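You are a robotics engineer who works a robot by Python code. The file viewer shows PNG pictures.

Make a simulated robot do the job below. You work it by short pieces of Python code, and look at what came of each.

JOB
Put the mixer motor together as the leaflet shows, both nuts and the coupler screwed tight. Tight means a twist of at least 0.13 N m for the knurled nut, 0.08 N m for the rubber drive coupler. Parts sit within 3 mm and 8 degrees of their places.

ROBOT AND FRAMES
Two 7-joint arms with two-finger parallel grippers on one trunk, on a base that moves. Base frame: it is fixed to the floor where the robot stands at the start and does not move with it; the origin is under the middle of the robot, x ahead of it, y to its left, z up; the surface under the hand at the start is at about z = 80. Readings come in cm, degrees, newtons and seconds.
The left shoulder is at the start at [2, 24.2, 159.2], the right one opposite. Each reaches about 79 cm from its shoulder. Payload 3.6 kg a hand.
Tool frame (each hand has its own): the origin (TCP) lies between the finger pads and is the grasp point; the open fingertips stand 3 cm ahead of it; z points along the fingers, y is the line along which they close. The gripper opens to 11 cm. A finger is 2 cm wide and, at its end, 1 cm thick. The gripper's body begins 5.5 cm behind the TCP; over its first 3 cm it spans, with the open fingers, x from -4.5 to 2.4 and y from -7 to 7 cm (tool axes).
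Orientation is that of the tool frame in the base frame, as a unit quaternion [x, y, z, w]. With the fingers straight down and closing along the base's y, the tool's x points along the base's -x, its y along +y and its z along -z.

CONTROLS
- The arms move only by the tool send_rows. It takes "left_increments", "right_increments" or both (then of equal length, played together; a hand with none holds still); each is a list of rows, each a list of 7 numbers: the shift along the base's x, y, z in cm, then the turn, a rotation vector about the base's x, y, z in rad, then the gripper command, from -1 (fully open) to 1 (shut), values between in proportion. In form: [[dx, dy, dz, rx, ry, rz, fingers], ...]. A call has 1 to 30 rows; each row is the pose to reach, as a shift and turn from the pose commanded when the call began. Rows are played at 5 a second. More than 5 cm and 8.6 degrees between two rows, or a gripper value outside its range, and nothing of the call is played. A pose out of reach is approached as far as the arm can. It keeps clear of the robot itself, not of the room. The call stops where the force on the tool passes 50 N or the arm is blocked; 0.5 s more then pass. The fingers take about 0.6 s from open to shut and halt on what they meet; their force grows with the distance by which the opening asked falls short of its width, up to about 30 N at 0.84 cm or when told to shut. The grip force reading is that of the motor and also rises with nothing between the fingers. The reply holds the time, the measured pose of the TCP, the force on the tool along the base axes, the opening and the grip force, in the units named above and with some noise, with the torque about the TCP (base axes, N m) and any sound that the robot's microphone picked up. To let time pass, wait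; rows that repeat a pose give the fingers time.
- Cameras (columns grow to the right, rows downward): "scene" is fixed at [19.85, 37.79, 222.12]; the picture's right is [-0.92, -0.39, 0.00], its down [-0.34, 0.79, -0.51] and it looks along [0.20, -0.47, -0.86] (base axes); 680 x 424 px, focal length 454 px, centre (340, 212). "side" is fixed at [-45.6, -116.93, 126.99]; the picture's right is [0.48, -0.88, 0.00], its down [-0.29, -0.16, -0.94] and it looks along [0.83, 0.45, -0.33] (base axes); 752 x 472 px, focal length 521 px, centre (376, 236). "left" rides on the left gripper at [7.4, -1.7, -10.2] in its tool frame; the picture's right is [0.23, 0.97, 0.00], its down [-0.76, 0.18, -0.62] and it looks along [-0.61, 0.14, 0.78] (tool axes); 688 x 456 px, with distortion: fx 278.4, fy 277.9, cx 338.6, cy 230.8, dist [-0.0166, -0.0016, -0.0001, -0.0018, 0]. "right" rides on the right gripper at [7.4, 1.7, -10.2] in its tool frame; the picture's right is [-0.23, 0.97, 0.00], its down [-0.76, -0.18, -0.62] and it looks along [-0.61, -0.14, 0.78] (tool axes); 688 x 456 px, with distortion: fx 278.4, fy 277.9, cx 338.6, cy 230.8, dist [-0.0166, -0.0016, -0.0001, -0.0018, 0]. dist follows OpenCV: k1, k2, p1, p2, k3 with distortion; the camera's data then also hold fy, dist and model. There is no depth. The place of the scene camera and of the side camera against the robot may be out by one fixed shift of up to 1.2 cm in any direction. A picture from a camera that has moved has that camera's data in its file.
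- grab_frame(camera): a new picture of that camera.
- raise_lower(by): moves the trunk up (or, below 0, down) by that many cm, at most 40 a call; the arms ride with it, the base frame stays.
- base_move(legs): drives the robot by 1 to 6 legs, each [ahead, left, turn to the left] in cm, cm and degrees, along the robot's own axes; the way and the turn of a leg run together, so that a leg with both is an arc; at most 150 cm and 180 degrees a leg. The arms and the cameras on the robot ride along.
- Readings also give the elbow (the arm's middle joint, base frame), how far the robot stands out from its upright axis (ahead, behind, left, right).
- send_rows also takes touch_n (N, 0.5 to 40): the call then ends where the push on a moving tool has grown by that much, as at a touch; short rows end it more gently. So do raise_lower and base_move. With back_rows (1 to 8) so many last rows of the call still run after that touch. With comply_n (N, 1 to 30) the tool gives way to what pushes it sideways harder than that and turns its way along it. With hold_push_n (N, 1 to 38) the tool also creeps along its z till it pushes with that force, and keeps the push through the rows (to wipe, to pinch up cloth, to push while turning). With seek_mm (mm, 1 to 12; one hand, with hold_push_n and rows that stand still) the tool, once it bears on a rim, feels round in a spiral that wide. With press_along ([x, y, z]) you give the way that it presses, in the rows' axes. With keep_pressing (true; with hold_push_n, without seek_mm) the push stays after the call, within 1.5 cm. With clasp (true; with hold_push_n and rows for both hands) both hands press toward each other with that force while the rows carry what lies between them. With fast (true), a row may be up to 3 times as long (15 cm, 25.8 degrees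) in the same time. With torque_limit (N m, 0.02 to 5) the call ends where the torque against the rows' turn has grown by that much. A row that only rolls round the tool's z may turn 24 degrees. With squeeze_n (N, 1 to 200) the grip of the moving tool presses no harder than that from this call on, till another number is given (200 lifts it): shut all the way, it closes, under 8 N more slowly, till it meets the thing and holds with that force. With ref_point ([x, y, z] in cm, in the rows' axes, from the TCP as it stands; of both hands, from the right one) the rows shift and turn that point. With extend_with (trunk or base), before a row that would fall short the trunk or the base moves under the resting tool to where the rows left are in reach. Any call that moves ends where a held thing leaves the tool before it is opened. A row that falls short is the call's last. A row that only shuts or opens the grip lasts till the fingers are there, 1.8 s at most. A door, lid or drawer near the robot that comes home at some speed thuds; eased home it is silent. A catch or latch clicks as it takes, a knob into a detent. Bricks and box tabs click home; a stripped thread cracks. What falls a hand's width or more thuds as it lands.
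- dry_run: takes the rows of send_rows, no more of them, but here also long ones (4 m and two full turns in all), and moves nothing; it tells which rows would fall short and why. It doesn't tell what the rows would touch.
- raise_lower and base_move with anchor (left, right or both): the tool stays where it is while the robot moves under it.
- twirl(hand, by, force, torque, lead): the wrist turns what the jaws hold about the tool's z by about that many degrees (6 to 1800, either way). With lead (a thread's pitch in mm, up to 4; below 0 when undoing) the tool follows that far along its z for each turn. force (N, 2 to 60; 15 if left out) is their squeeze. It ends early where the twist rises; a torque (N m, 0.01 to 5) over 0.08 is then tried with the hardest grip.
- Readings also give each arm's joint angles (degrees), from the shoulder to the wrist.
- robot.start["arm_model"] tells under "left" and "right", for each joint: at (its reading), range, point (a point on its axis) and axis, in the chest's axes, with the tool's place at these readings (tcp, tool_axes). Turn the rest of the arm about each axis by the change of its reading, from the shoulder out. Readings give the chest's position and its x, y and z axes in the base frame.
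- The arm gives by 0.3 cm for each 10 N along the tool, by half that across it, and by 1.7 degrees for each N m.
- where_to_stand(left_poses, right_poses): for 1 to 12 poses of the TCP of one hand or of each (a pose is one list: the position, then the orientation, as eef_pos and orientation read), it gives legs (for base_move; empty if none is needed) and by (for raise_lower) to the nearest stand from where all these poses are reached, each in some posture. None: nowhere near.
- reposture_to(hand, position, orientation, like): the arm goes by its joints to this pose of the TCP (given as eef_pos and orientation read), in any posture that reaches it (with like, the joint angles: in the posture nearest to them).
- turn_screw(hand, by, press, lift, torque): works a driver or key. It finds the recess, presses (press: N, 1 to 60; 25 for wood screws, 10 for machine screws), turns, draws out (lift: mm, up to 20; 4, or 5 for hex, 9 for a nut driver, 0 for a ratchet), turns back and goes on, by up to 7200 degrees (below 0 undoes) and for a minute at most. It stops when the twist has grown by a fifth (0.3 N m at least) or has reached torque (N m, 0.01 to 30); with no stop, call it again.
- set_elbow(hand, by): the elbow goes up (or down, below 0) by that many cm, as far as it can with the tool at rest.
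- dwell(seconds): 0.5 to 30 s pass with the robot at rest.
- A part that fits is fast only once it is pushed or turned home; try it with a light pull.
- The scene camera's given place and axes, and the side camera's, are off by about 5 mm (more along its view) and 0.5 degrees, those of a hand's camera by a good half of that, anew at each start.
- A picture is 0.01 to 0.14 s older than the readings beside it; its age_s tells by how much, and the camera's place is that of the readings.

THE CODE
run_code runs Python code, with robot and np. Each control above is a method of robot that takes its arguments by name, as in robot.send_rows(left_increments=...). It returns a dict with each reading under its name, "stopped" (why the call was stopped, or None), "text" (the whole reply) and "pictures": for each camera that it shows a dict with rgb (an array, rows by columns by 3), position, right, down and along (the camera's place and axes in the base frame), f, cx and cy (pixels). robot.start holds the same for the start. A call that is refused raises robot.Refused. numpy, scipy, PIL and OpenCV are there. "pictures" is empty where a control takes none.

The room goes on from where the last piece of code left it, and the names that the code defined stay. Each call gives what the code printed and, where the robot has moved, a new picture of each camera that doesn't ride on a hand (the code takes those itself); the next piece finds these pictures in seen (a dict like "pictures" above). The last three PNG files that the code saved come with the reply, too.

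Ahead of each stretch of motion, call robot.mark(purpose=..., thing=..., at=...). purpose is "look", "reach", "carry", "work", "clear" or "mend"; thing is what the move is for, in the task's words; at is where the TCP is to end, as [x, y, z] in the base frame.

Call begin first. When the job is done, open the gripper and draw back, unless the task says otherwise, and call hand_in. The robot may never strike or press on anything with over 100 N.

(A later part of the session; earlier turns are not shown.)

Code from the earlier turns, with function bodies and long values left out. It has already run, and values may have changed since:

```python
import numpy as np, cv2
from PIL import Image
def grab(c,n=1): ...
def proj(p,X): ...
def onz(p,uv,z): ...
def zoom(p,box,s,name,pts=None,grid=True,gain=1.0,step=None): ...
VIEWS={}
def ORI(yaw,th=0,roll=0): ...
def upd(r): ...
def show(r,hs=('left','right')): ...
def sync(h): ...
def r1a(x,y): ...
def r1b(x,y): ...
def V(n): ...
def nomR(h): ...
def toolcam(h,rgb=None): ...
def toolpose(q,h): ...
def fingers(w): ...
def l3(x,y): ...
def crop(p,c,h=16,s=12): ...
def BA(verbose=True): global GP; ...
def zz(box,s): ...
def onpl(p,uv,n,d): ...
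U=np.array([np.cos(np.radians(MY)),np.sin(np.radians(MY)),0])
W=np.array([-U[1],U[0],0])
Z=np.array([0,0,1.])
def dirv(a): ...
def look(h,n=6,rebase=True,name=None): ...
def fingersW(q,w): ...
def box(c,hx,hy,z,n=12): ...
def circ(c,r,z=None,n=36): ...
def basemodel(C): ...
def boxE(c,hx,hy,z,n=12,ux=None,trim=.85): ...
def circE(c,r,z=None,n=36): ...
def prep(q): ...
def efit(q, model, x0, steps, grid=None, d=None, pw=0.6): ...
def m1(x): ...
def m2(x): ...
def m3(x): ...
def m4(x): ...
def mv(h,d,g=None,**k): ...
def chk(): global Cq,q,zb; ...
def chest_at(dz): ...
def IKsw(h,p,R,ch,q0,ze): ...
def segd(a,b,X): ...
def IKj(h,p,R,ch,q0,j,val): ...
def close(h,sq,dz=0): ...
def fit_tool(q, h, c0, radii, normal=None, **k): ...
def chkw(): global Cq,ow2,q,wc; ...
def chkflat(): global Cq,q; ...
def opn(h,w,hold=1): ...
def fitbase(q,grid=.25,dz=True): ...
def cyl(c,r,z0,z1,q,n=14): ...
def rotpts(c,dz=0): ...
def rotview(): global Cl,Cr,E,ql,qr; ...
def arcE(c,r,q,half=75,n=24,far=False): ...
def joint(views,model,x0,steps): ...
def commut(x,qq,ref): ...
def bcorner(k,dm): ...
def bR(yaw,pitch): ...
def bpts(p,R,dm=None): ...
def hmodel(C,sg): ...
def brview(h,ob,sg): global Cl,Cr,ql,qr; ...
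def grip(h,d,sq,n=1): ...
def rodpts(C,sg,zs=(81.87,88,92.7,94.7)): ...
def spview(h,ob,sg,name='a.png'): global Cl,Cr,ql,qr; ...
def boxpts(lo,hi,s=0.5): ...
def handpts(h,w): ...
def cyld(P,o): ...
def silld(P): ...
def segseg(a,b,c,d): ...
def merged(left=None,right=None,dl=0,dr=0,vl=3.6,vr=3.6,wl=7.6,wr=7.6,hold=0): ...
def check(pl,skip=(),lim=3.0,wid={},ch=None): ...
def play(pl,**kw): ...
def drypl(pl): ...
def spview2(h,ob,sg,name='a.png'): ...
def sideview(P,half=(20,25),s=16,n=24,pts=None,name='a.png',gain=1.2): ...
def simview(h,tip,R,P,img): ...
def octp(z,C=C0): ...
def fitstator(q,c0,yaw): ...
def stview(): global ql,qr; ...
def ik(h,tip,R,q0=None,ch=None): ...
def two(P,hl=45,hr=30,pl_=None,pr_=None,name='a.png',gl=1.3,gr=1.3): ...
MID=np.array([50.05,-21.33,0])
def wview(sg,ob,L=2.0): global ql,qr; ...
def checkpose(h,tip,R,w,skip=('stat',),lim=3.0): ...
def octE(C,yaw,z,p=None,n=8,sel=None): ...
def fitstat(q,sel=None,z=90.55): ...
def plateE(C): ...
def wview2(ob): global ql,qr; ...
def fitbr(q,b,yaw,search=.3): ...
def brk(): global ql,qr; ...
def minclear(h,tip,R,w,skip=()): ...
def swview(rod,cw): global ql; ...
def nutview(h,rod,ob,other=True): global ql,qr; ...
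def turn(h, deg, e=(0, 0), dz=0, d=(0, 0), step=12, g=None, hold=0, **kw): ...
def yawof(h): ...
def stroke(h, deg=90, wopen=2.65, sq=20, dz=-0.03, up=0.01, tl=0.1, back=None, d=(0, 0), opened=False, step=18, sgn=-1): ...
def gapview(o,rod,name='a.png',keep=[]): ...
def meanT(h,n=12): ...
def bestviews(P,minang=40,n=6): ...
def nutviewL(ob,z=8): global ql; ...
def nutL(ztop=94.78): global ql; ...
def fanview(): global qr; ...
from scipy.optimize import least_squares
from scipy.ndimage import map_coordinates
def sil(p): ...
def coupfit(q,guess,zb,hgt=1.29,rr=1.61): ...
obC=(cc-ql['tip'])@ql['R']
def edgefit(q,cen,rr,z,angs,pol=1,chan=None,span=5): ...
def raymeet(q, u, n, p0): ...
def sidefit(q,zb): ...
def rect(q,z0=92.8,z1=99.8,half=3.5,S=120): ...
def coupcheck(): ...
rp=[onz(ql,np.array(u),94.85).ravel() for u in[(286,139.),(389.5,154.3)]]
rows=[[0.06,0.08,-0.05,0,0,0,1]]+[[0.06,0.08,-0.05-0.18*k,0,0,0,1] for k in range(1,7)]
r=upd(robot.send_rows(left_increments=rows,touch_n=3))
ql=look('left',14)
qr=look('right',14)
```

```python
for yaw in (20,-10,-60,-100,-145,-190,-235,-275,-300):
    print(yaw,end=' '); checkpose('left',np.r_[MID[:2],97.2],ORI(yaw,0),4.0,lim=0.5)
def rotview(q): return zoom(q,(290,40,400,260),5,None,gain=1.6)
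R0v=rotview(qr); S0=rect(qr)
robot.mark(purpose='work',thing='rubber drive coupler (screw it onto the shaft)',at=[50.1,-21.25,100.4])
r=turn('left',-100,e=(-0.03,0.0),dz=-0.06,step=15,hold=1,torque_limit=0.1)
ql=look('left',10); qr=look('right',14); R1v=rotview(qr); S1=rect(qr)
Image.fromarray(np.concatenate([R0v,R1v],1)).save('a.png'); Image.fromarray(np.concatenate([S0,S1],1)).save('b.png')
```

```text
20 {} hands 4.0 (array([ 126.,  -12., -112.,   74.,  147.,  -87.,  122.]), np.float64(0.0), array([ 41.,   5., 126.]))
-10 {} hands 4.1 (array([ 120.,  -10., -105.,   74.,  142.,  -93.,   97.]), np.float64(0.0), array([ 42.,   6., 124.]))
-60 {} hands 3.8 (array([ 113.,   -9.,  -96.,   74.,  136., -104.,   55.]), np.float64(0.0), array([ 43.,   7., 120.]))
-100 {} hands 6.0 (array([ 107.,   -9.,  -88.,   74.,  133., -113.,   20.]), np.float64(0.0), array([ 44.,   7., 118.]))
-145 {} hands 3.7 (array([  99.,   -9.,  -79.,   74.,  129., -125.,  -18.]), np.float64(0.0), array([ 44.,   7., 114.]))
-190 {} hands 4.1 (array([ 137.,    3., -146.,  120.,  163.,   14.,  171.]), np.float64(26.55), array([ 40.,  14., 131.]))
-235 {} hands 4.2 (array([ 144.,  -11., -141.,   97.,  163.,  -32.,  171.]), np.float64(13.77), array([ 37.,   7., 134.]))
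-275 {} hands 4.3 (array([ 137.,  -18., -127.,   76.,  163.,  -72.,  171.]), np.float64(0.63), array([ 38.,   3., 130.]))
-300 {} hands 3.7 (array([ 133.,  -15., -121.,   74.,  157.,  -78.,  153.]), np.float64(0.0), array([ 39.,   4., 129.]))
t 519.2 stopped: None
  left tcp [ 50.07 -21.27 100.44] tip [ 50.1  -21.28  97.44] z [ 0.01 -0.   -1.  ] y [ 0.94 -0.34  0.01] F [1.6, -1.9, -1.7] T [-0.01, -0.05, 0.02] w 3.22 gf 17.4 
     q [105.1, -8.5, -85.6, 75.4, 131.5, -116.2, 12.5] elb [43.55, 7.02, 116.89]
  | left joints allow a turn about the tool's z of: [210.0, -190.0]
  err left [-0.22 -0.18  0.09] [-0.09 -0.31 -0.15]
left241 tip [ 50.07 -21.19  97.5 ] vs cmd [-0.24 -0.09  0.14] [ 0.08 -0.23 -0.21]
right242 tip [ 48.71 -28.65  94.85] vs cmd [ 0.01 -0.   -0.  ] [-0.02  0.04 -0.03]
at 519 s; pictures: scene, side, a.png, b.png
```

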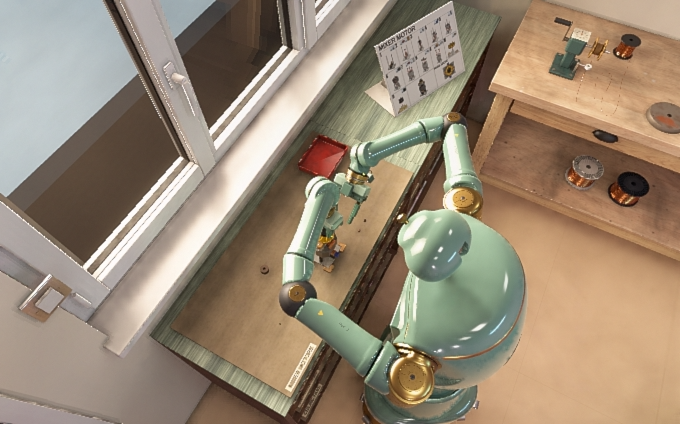

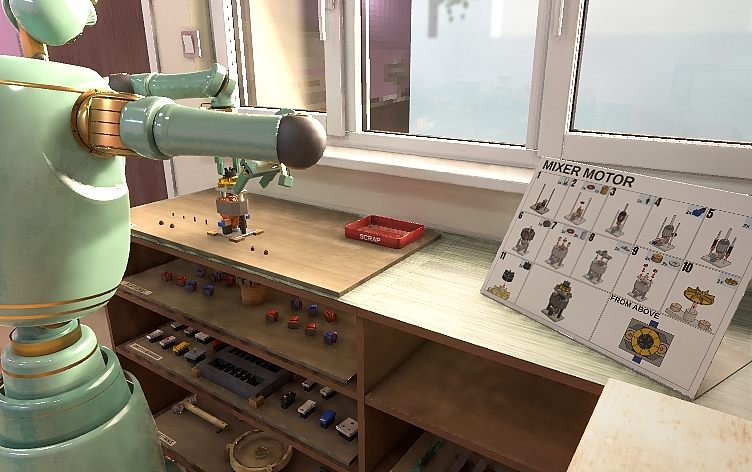

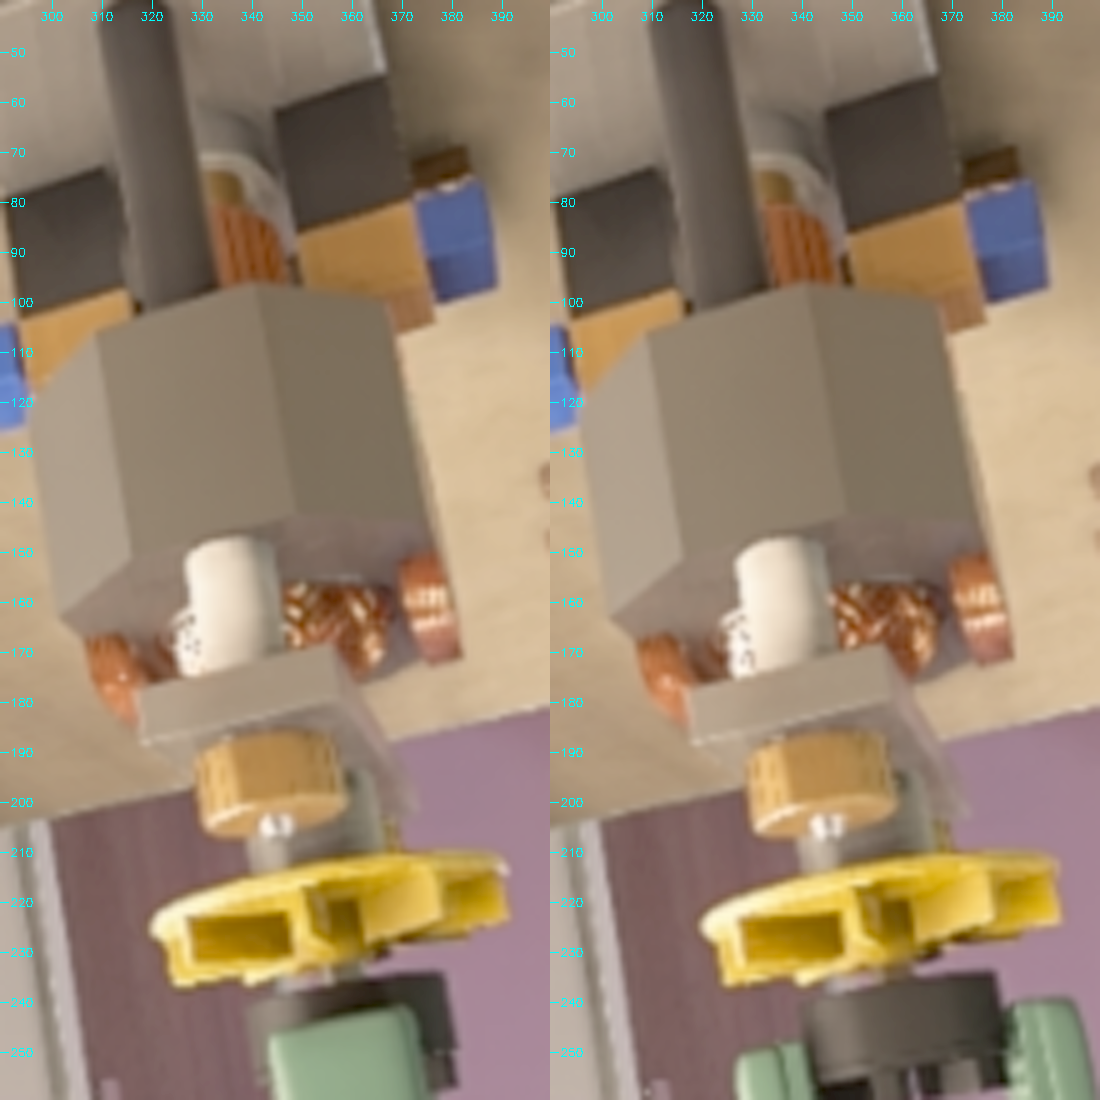

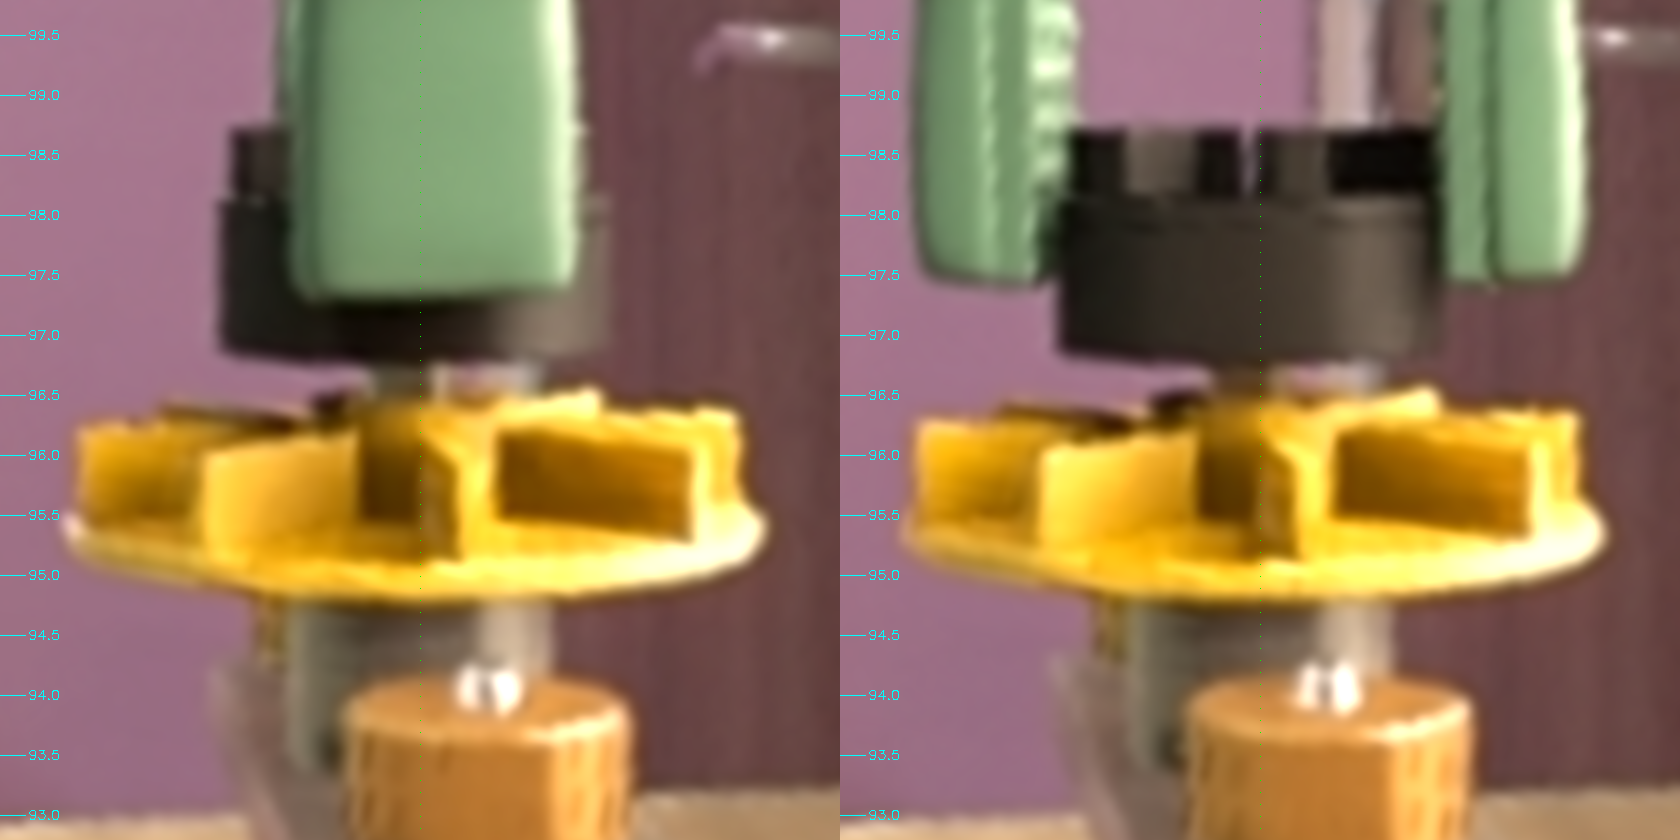

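```python
names=['right236','right238','right240','right242']
A=np.concatenate([zoom(V(n),(318,145,388,185),6,None,gain=1.2) for n in names],1)
B=np.concatenate([zoom(V(n),(322,65,357,100),12,None,gain=2.0) for n in names],1)
Image.fromarray(np.concatenate([A,B],0)).save('a.png')
def bottomz(q):
    p0=np.r_[MID[:2],97.]; n=p0-np.array(q['position']); n[2]=0; n/=np.linalg.norm(n); t=np.cross([0,0,1.],n); im=q['rgb'].astype(float).mean(2)
    z=np.arange(96.55,97.2,.005); o=[]
    for s in np.arange(0.9,1.45,.05):
        P=p0+s*t+0*z[:,None]; P[:,2]=z; u=proj(q,P); v=map_coordinates(im,[u[:,1],u[:,0]],order=3); o.append(z[np.argmin(np.gradient(v))])
    return np.round(np.mean(o),3)
print([bottomz(V(n)) for n in names[2:]])
```

```text
[np.float64(96.779), np.float64(96.775)]
at 519 s; pictures: a.png
```

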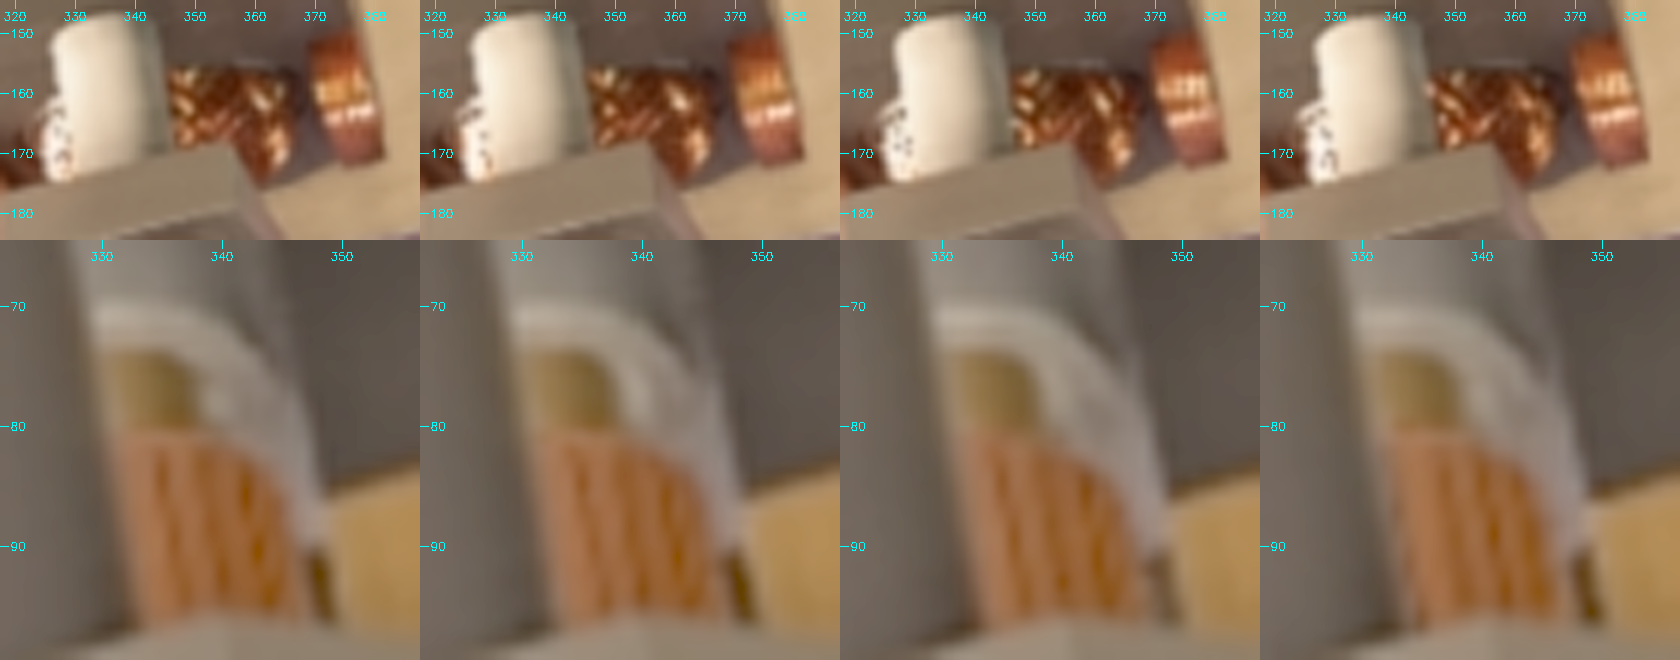

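```python
r=turn('left',-157,e=(0,0),dz=-0.09,step=18,hold=2,torque_limit=0.1); print(r['left_mean force'] if 'left_mean force' in r else '')
ql=look('left',10); qr=look('right',20)
names=['right240','right242',qr['name']]
A=np.concatenate([zoom(V(n),(318,145,388,185),8,None,gain=1.2) for n in names],1)
B=np.concatenate([zoom(V(n),(322,65,357,100),16,None,gain=2.0) for n in names],1)
Image.fromarray(np.concatenate([A,B],0)).save('a.png'); print([bottomz(V(n)) for n in names])
Image.fromarray(np.concatenate([S0,rect(qr)],1)).save('b.png')
```

```text
t 521.5 stopped: None
  left tcp [ 50.12 -21.25 100.4 ] tip [ 50.12 -21.27  97.4 ] z [-0.   -0.01 -1.  ] y [-1.   -0.05  0.  ] F [1.9, -1.3, 1.3] T [0.0, -0.2, 0.03] w 3.22 gf 17.6 
     q [92.9, -10.8, -70.7, 75.0, 128.7, -137.1, -133.2] elb [43.61, 5.82, 111.16]
  | left joints allow a turn about the tool's z of: [50.0, -350.0]
  err left [ 0.03 -0.07 -0.01] [-0.26 -0.29 -0.39]
[2.1, -1.77, 1.29]
left243 tip [ 50.05 -21.23  97.28] vs cmd [-0.02 -0.04 -0.12] [-0.32 -0.26 -0.27]
right244 tip [ 48.69 -28.65  94.83] vs cmd [-0.02  0.   -0.02] [-0.01  0.04 -0.02]
[np.float64(96.779), np.float64(96.775), np.float64(96.748)]
at 521 s; pictures: scene, side, a.png, b.png
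```

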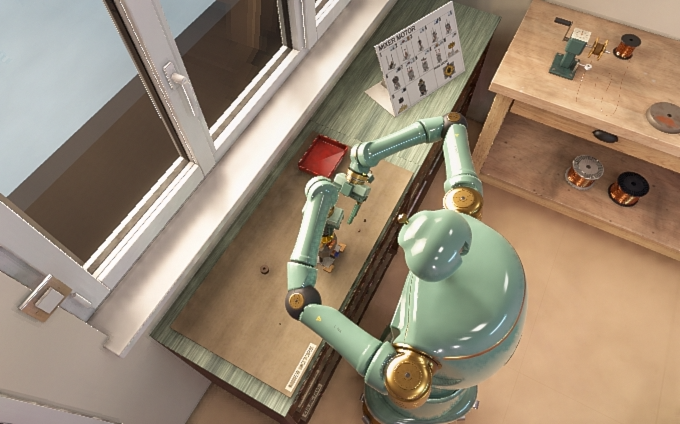

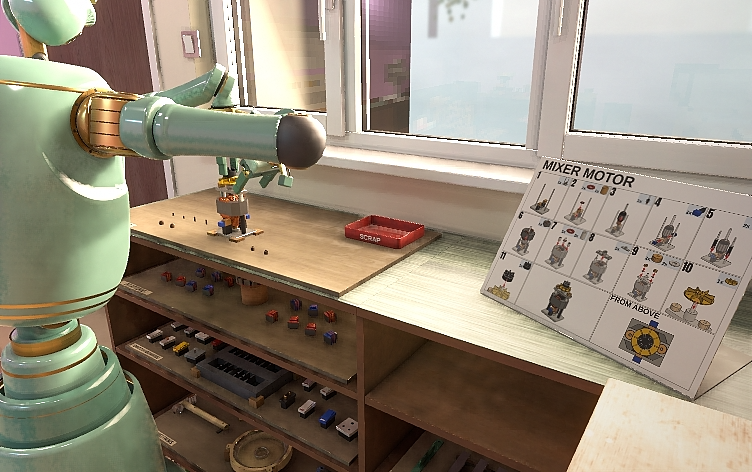

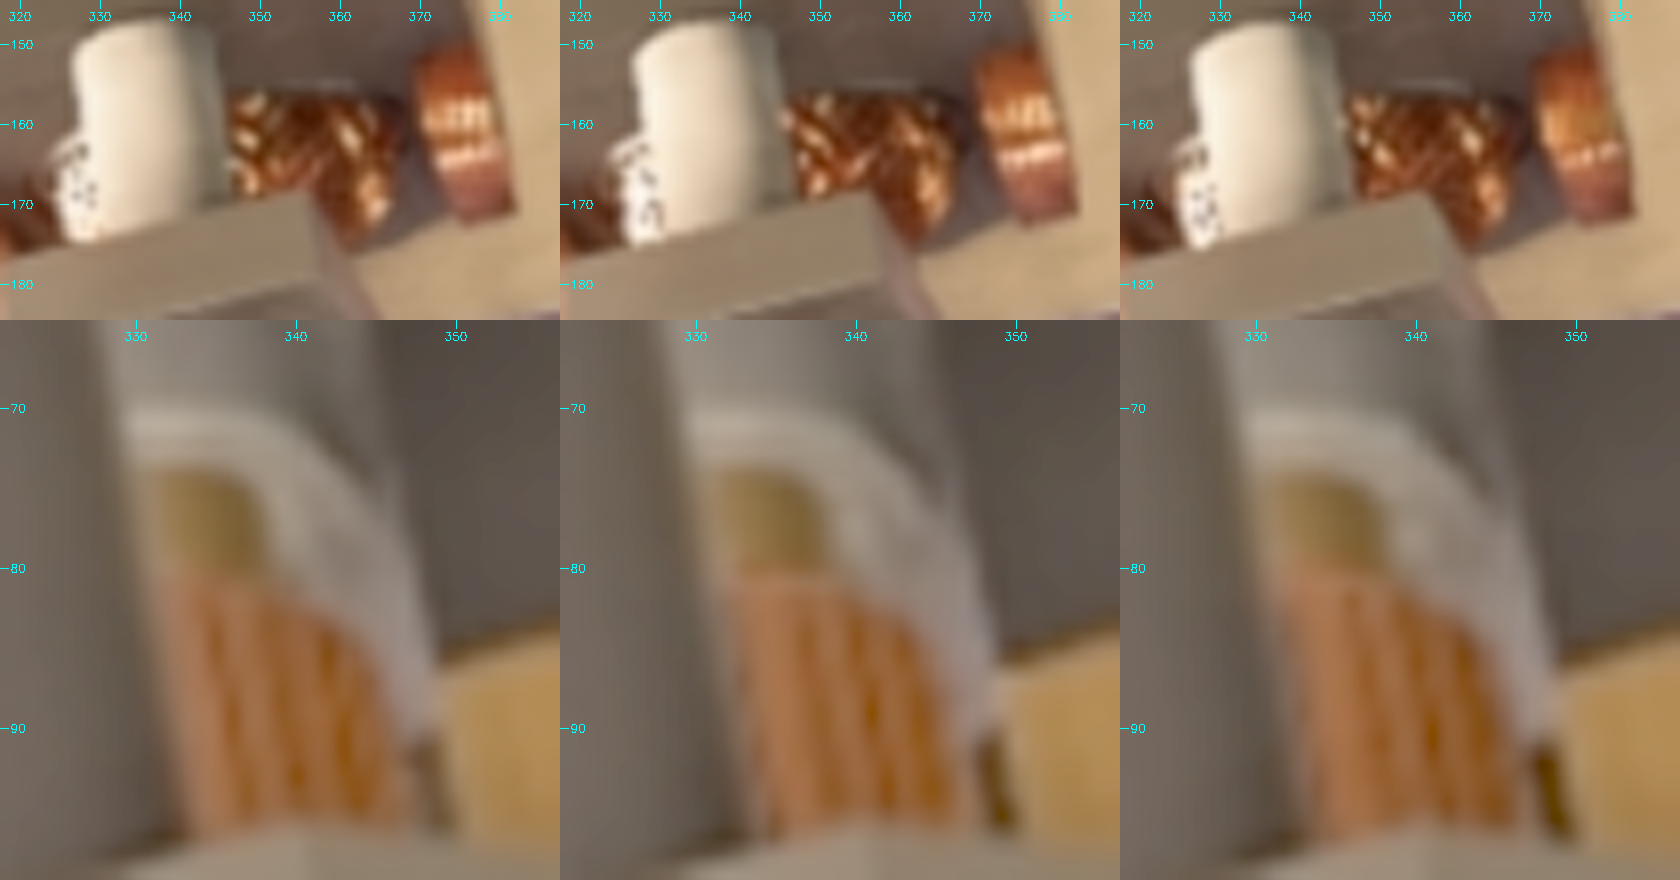

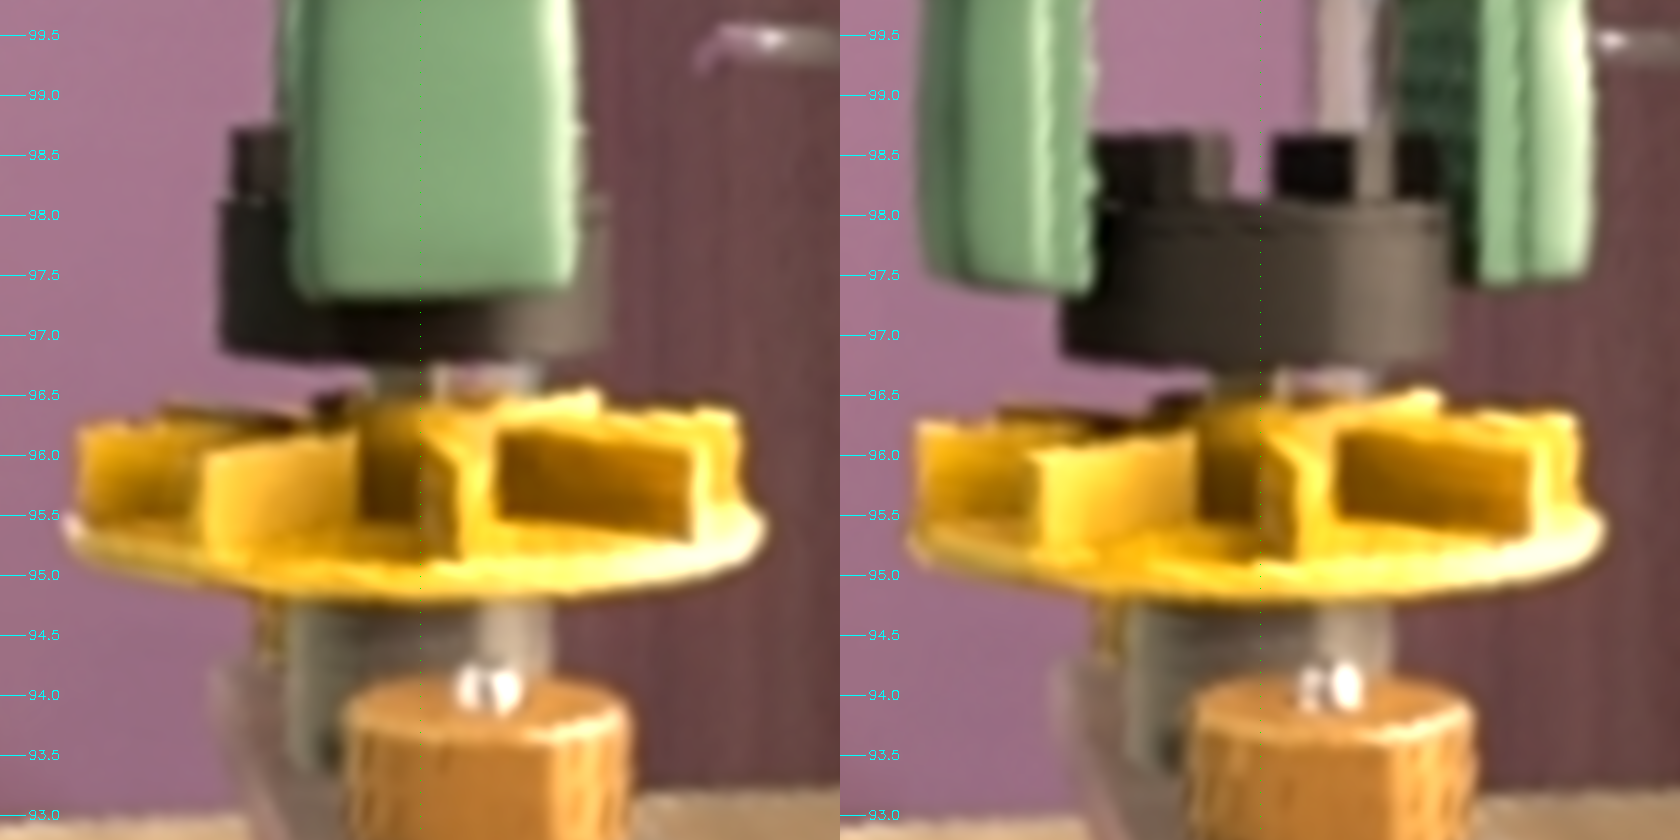

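```python
P0=np.r_[MID[:2],84.5]
L=[]
for k in VIEWS:
    q=V(k); d=P0-np.array(q['position']); dist=np.linalg.norm(d); el=np.degrees(np.arcsin(-d[2]/dist)); az=np.degrees(np.arctan2(d[1],d[0]))
    if d@np.array(q['along'])<0.55*dist: continue
    u=proj(q,P0)[0]
    if not(20<u[0]<668 and 20<u[1]<270) or el>50 or dist>32: continue
    L.append((k,round(dist),round(el),round(az)))
print(L)
```

```text
[('right36', 25, 45, 87), ('right39', 25, 40, 89), ('left42', 19, 48, -73), ('right43', 25, 40, 89), ('left44', 18, 45, -73), ('right45', 25, 40, 89), ('left46', 17, 42, -73), ('right47', 25, 40, 89), ('left48', 17, 41, -73), ('right49', 25, 40, 89), ('right51', 25, 40, 89), ('left53', 21, 31, 0), ('right54', 25, 40, 89), ('left55', 20, 32, 0), ('right56', 25, 40, 89), ('left57', 20, 31, 0), ('right58', 25, 40, 89), ('left59', 20, 32, 0), ('right60', 25, 40, 89), ('left61', 19, 32, 0), ('right62', 25, 40, 89), ('left63', 18, 36, 0), ('right64', 25, 40, 89), ('left65', 18, 36, 1), ('right66', 25, 40, 89), ('left67', 18, 35, 0), ('right68', 25, 40, 89), ('left69', 27, 42, -101), ('left72', 27, 42, -101), ('right73', 22, 29, 169), ('left74', 27, 42, -101), ('right75', 21, 30, 169), ('left76', 27, 42, -101), ('right77', 21, 30, 169), ('left78', 27, 42, -101), ('right79', 21, 30, 169), ('left80', 27, 42, -101), ('right81', 20, 32, 169), ('left82', 27, 42, -101), ('right83', 20, 32, 169), ('left84', 27, 42, -101), ('right85', 19, 34, 169), ('left86', 27, 42, -101), ('right87', 19, 34, 168), ('left88', 27, 42, -101), ('left89', 25, 38, -100), ('right90', 29, 39, 177), ('left91', 25, 37, -99), ('right111', 30, 48, 136), ('right114', 30, 48, 136), ('right116', 30, 48, 136), ('right118', 30, 48, 136), ('right120', 30, 48, 136), ('right122', 30, 48, 136), ('right124', 30, 48, 136),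 ('left153', 32, 47, -141), ('left156', 32, 47, -141), ('left158', 32, 47, -141), ('left160', 32, 47, -141), ('left162', 32, 47, -141), ('left164', 19, 37, -100), ('left166', 18, 33, -100), ('right236', 26, 33, 75), ('right238', 26, 33, 75), ('right240', 26, 33, 75), ('right242', 26, 33, 75), ('right244', 26, 33, 75)]
at 521 s; pictures: none, as the robot has not moved
```

```python
import cv2
def rectp(q,t,off=np.zeros(3),z0=80.5,z1=90.5,half=5.5,S=80,gain=1.4):
    p0=np.r_[MID[:2],0]+off; t=np.r_[t[:2],0]
    s,z=np.meshgrid(np.arange(-half,half,1/S),np.arange(z1,z0,-1/S)); P=p0+s.reshape(-1,1)*t; P[:,2]=z.ravel(); u=proj(q,P)
    im=q['rgb'].astype(float); o=np.stack([map_coordinates(im[...,k],[u[:,1],u[:,0]],order=3).reshape(s.shape) for k in range(3)],2)
    o=np.clip(o*gain,0,255).astype(np.uint8).copy()
    for zz in np.arange(np.ceil(z0),z1,1):
        y=int((z1-zz)*S); cv2.putText(o,'%d'%zz,(2,y+4),0,.5,(0,255,255),1)
        for ss in np.arange(-np.floor(half),half,1): cv2.circle(o,(int((ss+half)*S),y),1,(0,255,0),-1)
    for ss in np.arange(-np.floor(half),half,1): cv2.putText(o,'%d'%ss,(int((ss+half)*S)-5,12),0,.5,(0,255,255),1)
    return o
U3=np.r_[U[:2],0]; W3=np.r_[W[:2],0]
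Image.fromarray(np.concatenate([rectp(V('left166'),U3),rectp(V('left89'),U3)],1)).save('a.png')
Image.fromarray(np.concatenate([rectp(V('left53'),W3),rectp(V('right73'),W3)],1)).save('b.png')
qs=grab('side',40); tS=np.array([0.5,-0.866,0]); 
Image.fromarray(np.concatenate([rectp(V('right244'),U3),rectp(V('left53'),W3,off=-3.0*U3)],1)).save('c.png')
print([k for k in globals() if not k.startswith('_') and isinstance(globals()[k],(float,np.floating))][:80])
```

```text
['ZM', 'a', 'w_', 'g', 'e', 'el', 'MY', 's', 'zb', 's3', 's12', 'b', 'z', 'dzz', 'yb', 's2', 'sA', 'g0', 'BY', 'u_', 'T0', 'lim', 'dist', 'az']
at 521 s; pictures: a.png, b.png, c.png
```

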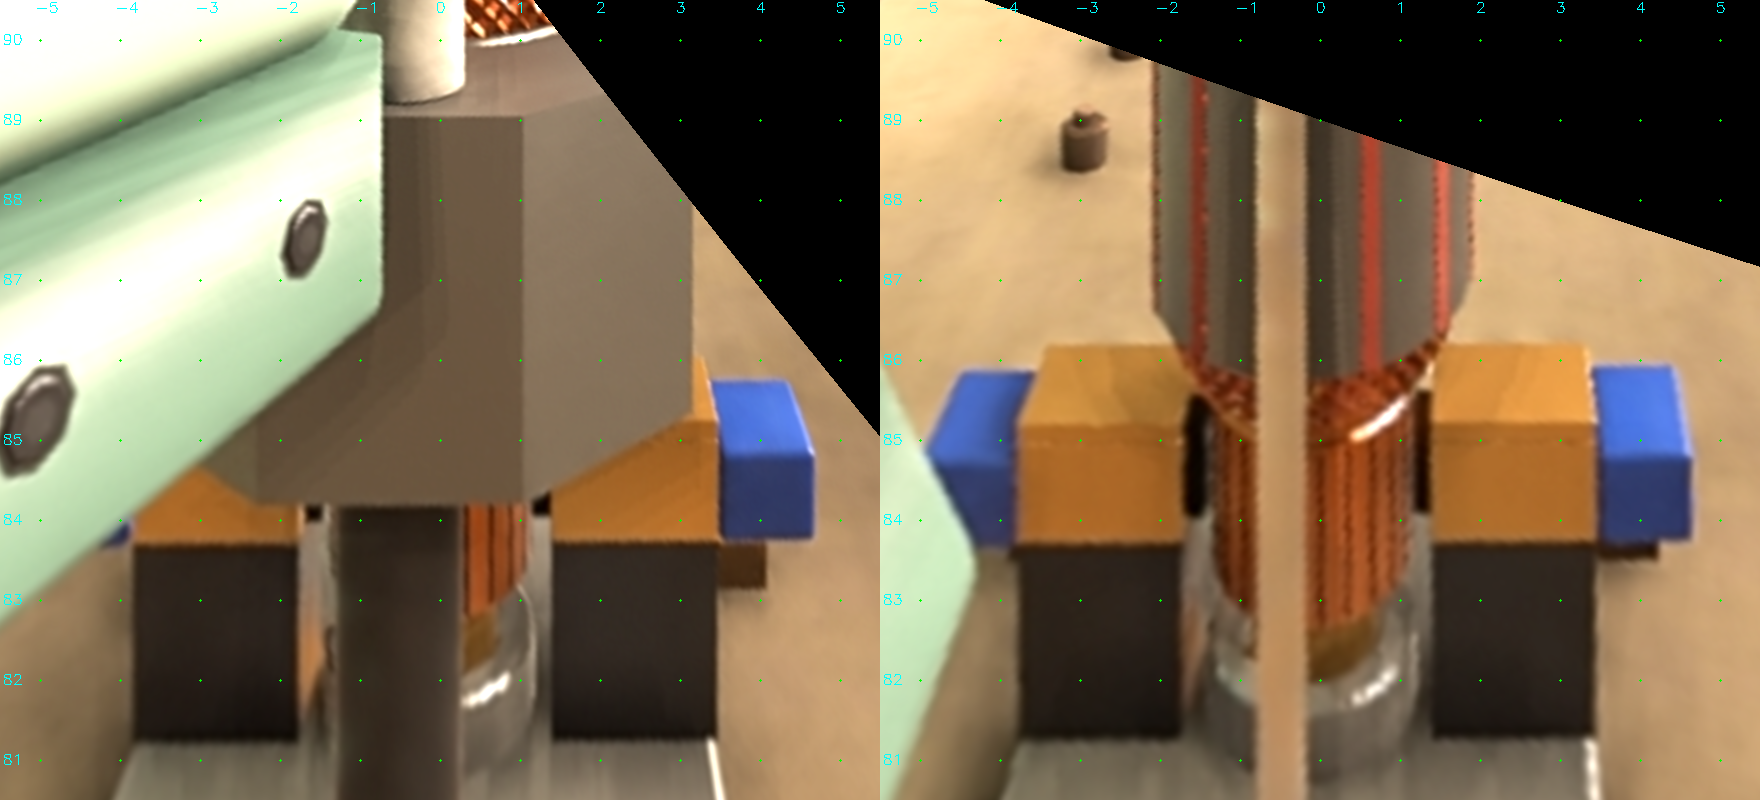

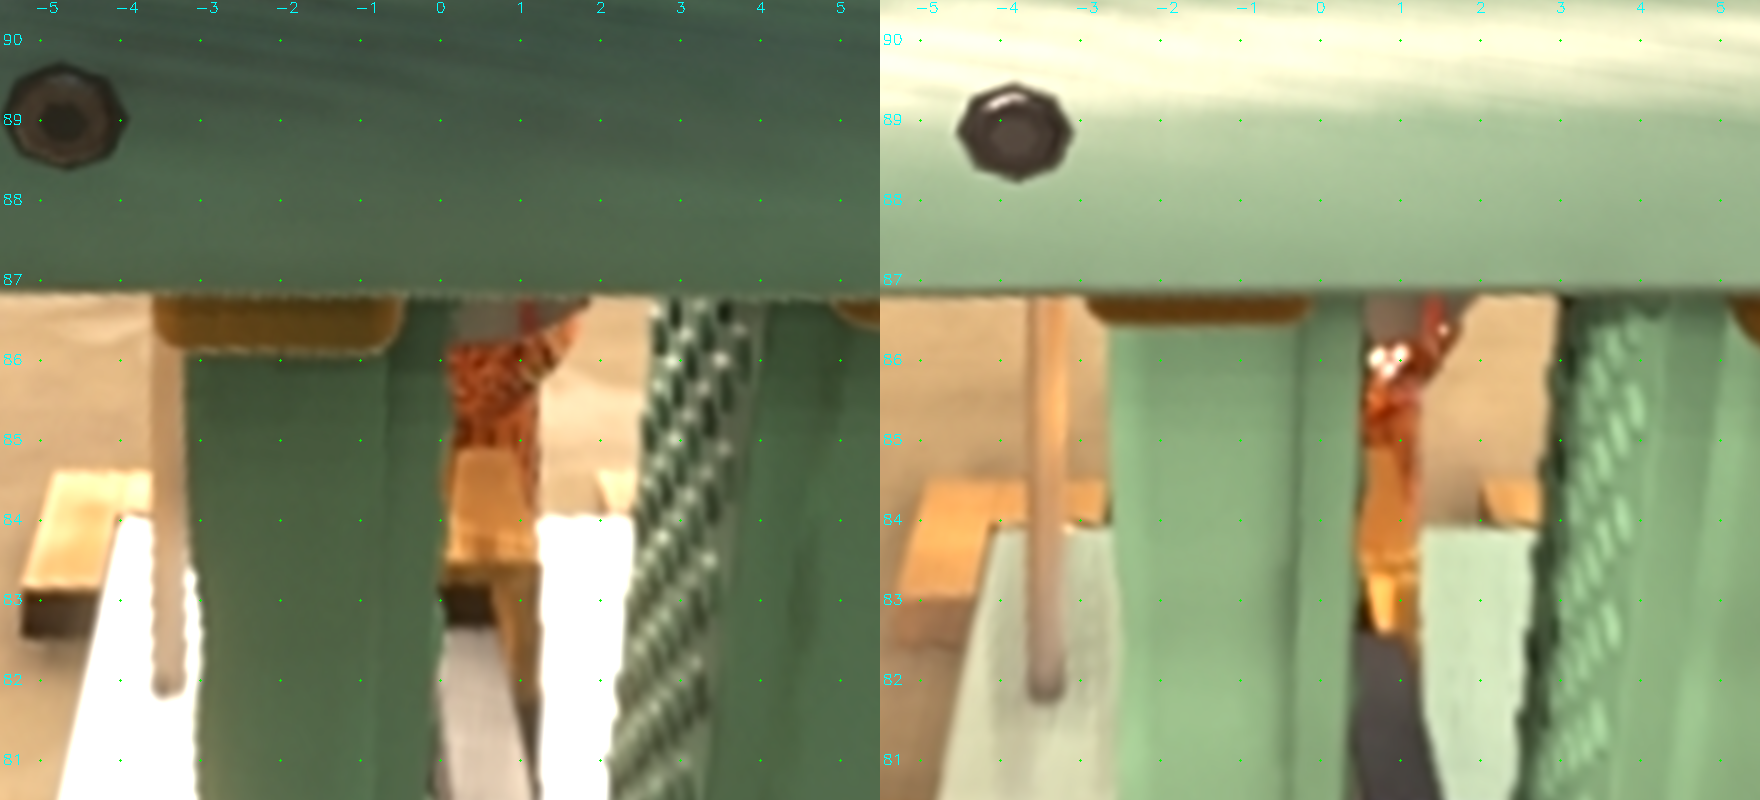

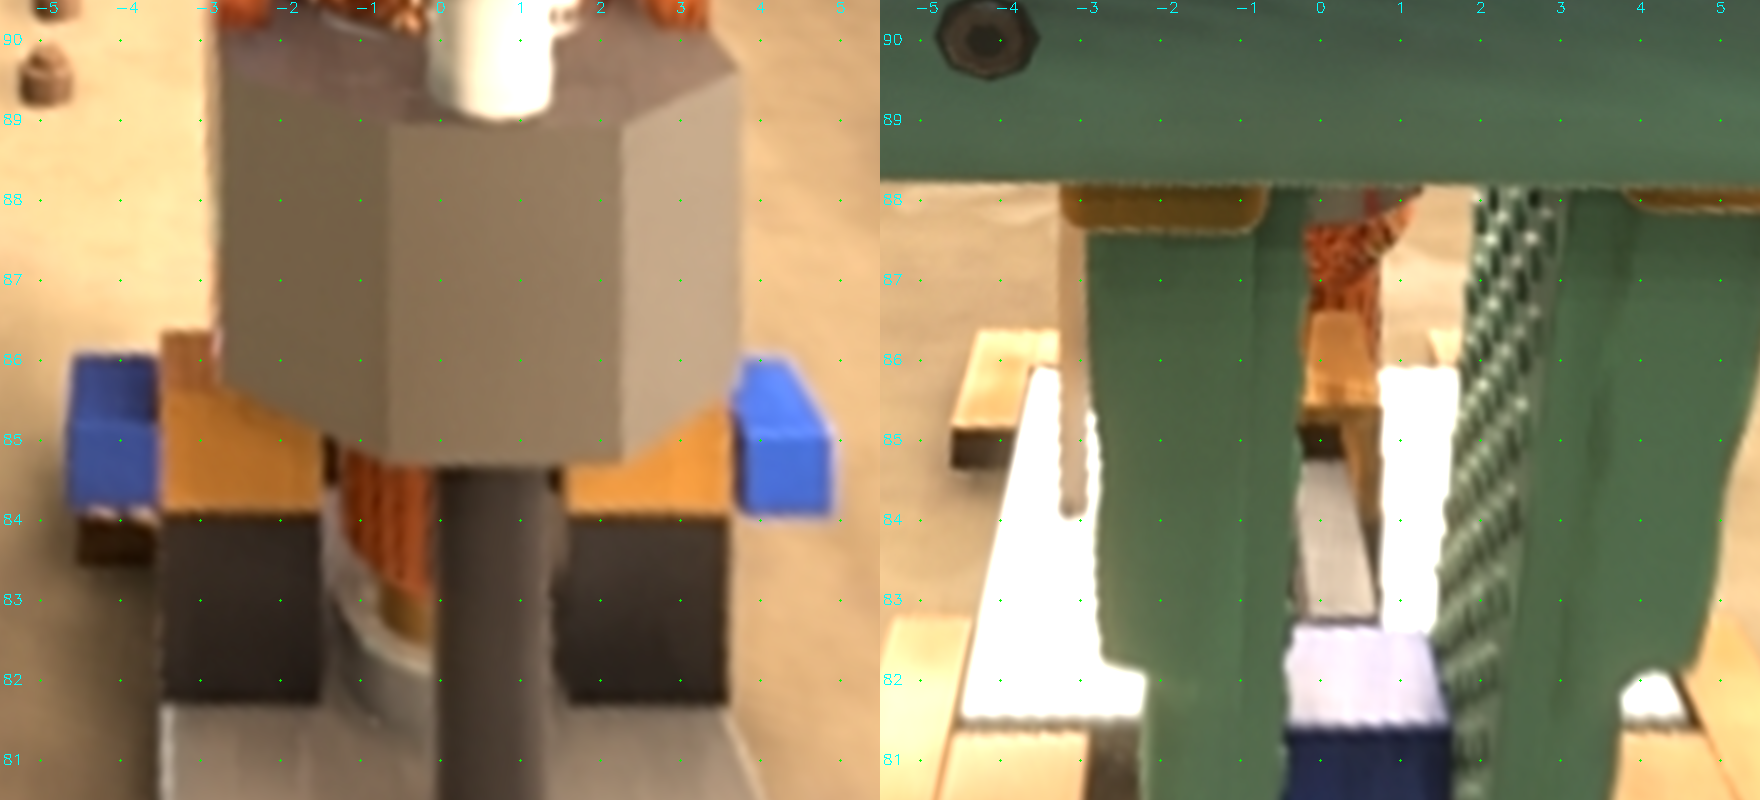

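```python
P0=np.r_[MID[:2],91.5]
L=[]
for k in VIEWS:
    q=V(k); d=P0-np.array(q['position']); dist=np.linalg.norm(d); el=np.degrees(np.arcsin(-d[2]/dist)); az=np.degrees(np.arctan2(d[1],d[0]))
    if d@np.array(q['along'])<0.55*dist: continue
    u=proj(q,P0)[0]
    if not(20<u[0]<668 and 20<u[1]<280) or el>42 or dist>32: continue
    L.append((k,round(dist),round(el),round(az)))
print(L)
Image.fromarray(np.concatenate([rectp(V('right244'),U3,z0=88,z1=96,half=4,S=110),rectp(V('right49'),U3,z0=88,z1=96,half=4,S=110)],1)).save('a.png')
```

```text
[('left42', 14, 28, -73), ('left44', 14, 23, -73), ('left46', 13, 19, -73), ('left48', 13, 17, -73), ('right90', 25, 27, 177), ('right93', 31, 40, -177), ('right95', 31, 40, -164), ('right97', 31, 40, -164), ('right99', 31, 40, -164), ('right101', 31, 40, -164), ('right111', 26, 37, 136), ('right114', 25, 37, 136), ('right116', 25, 37, 136), ('right118', 25, 37, 136), ('right120', 25, 37, 136), ('right122', 25, 37, 136), ('right124', 25, 37, 136), ('right126', 30, 32, 127), ('right130', 30, 32, 127), ('right132', 30, 32, 127), ('right134', 30, 32, 127), ('right136', 30, 32, 127), ('right138', 30, 32, 127), ('right141', 30, 32, 127), ('right143', 30, 32, 127), ('right145', 30, 32, 127), ('right148', 30, 32, 127), ('right150', 30, 32, 127), ('right152', 30, 32, 127), ('left153', 27, 36, -141), ('left156', 27, 36, -141), ('left158', 27, 36, -141), ('left160', 27, 36, -141), ('left162', 27, 36, -141), ('left182', 28, 34, -137), ('left184', 28, 34, -137), ('left186', 28, 34, -137), ('left188', 28, 34, -137), ('left190', 28, 34, -137), ('left191', 28, 34, -137), ('left194', 28, 34, -137), ('left196', 28, 34, -137), ('left198', 28, 34, -137), ('left200', 28, 34, -137), ('left202', 28, 34, -137), ('left203', 28, 34, -137), ('left204',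 28, 34, -137), ('left205', 28, 34, -137), ('left206', 28, 34, -137), ('left207', 28, 34, -137), ('left209', 28, 34, -137), ('right236', 23, 18, 75), ('right238', 23, 18, 75), ('right240', 23, 18, 75), ('right242', 23, 18, 75), ('right244', 23, 18, 75)]
at 521 s; pictures: a.png
```

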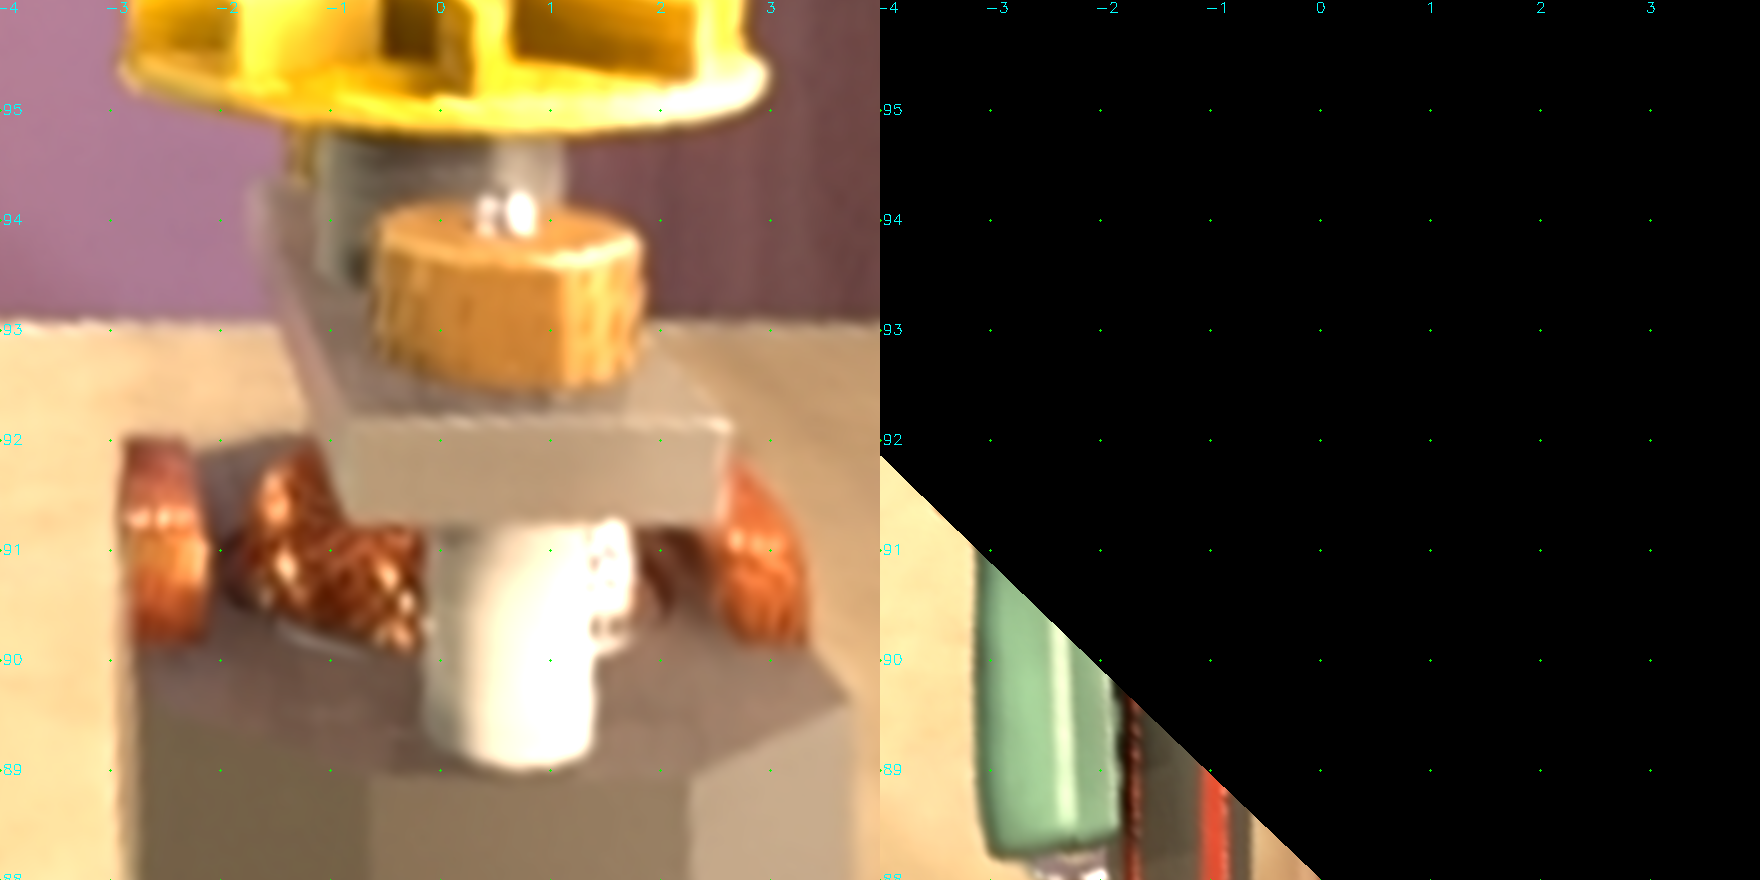

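```python
def facing(q):
    n=np.r_[MID[:2],0]-np.array(q['position']); n[2]=0; n/=np.linalg.norm(n); return np.cross(n,[0,0,1.])
Image.fromarray(np.concatenate([rectp(V(n),facing(V(n)),z0=84,z1=95,half=3.7,S=80) for n in('left48','right90','right152')],1)).save('a.png')
q=V('right244')
Image.fromarray(zoom(q,(380,0,560,200),5,None,gain=1.2)).save('b.png')
# top view of the bench around the motor from a stored view
def topv(q,z,x0=25,x1=60,y0=-45,y1=0,S=22):
    y,x=np.meshgrid(np.arange(y1,y0,-1/S),np.arange(x1,x0,-1/S)); P=np.c_[x.ravel(),y.ravel(),np.full(x.size,z)]; u=proj(q,P); ok=((P-np.array(q['position']))@np.array(q['along'])>0.4*np.linalg.norm(P-np.array(q['position']),axis=1))
    im=q['rgb'].astype(float); o=np.stack([(map_coordinates(im[...,k],[u[:,1],u[:,0]],order=1)*ok).reshape(x.shape) for k in range(3)],2).astype(np.uint8).copy()
    for xx in range(x0,x1,5): cv2.putText(o,str(xx),(2,int((x1-xx)*S)),0,.5,(0,255,255),1); cv2.line(o,(0,int((x1-xx)*S)),(o.shape[1],int((x1-xx)*S)),(0,255,0),1)
    for yy in range(y0,y1,5): cv2.putText(o,str(yy),(int((y1-yy)*S),14),0,.5,(0,255,255),1)
    return o
Image.fromarray(np.concatenate([topv(q,81.1,S=18),topv(V('left235'),81.1,S=18)],1)).save('c.png')
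```

```text
at 521 s; pictures: a.png, b.png, c.png
```

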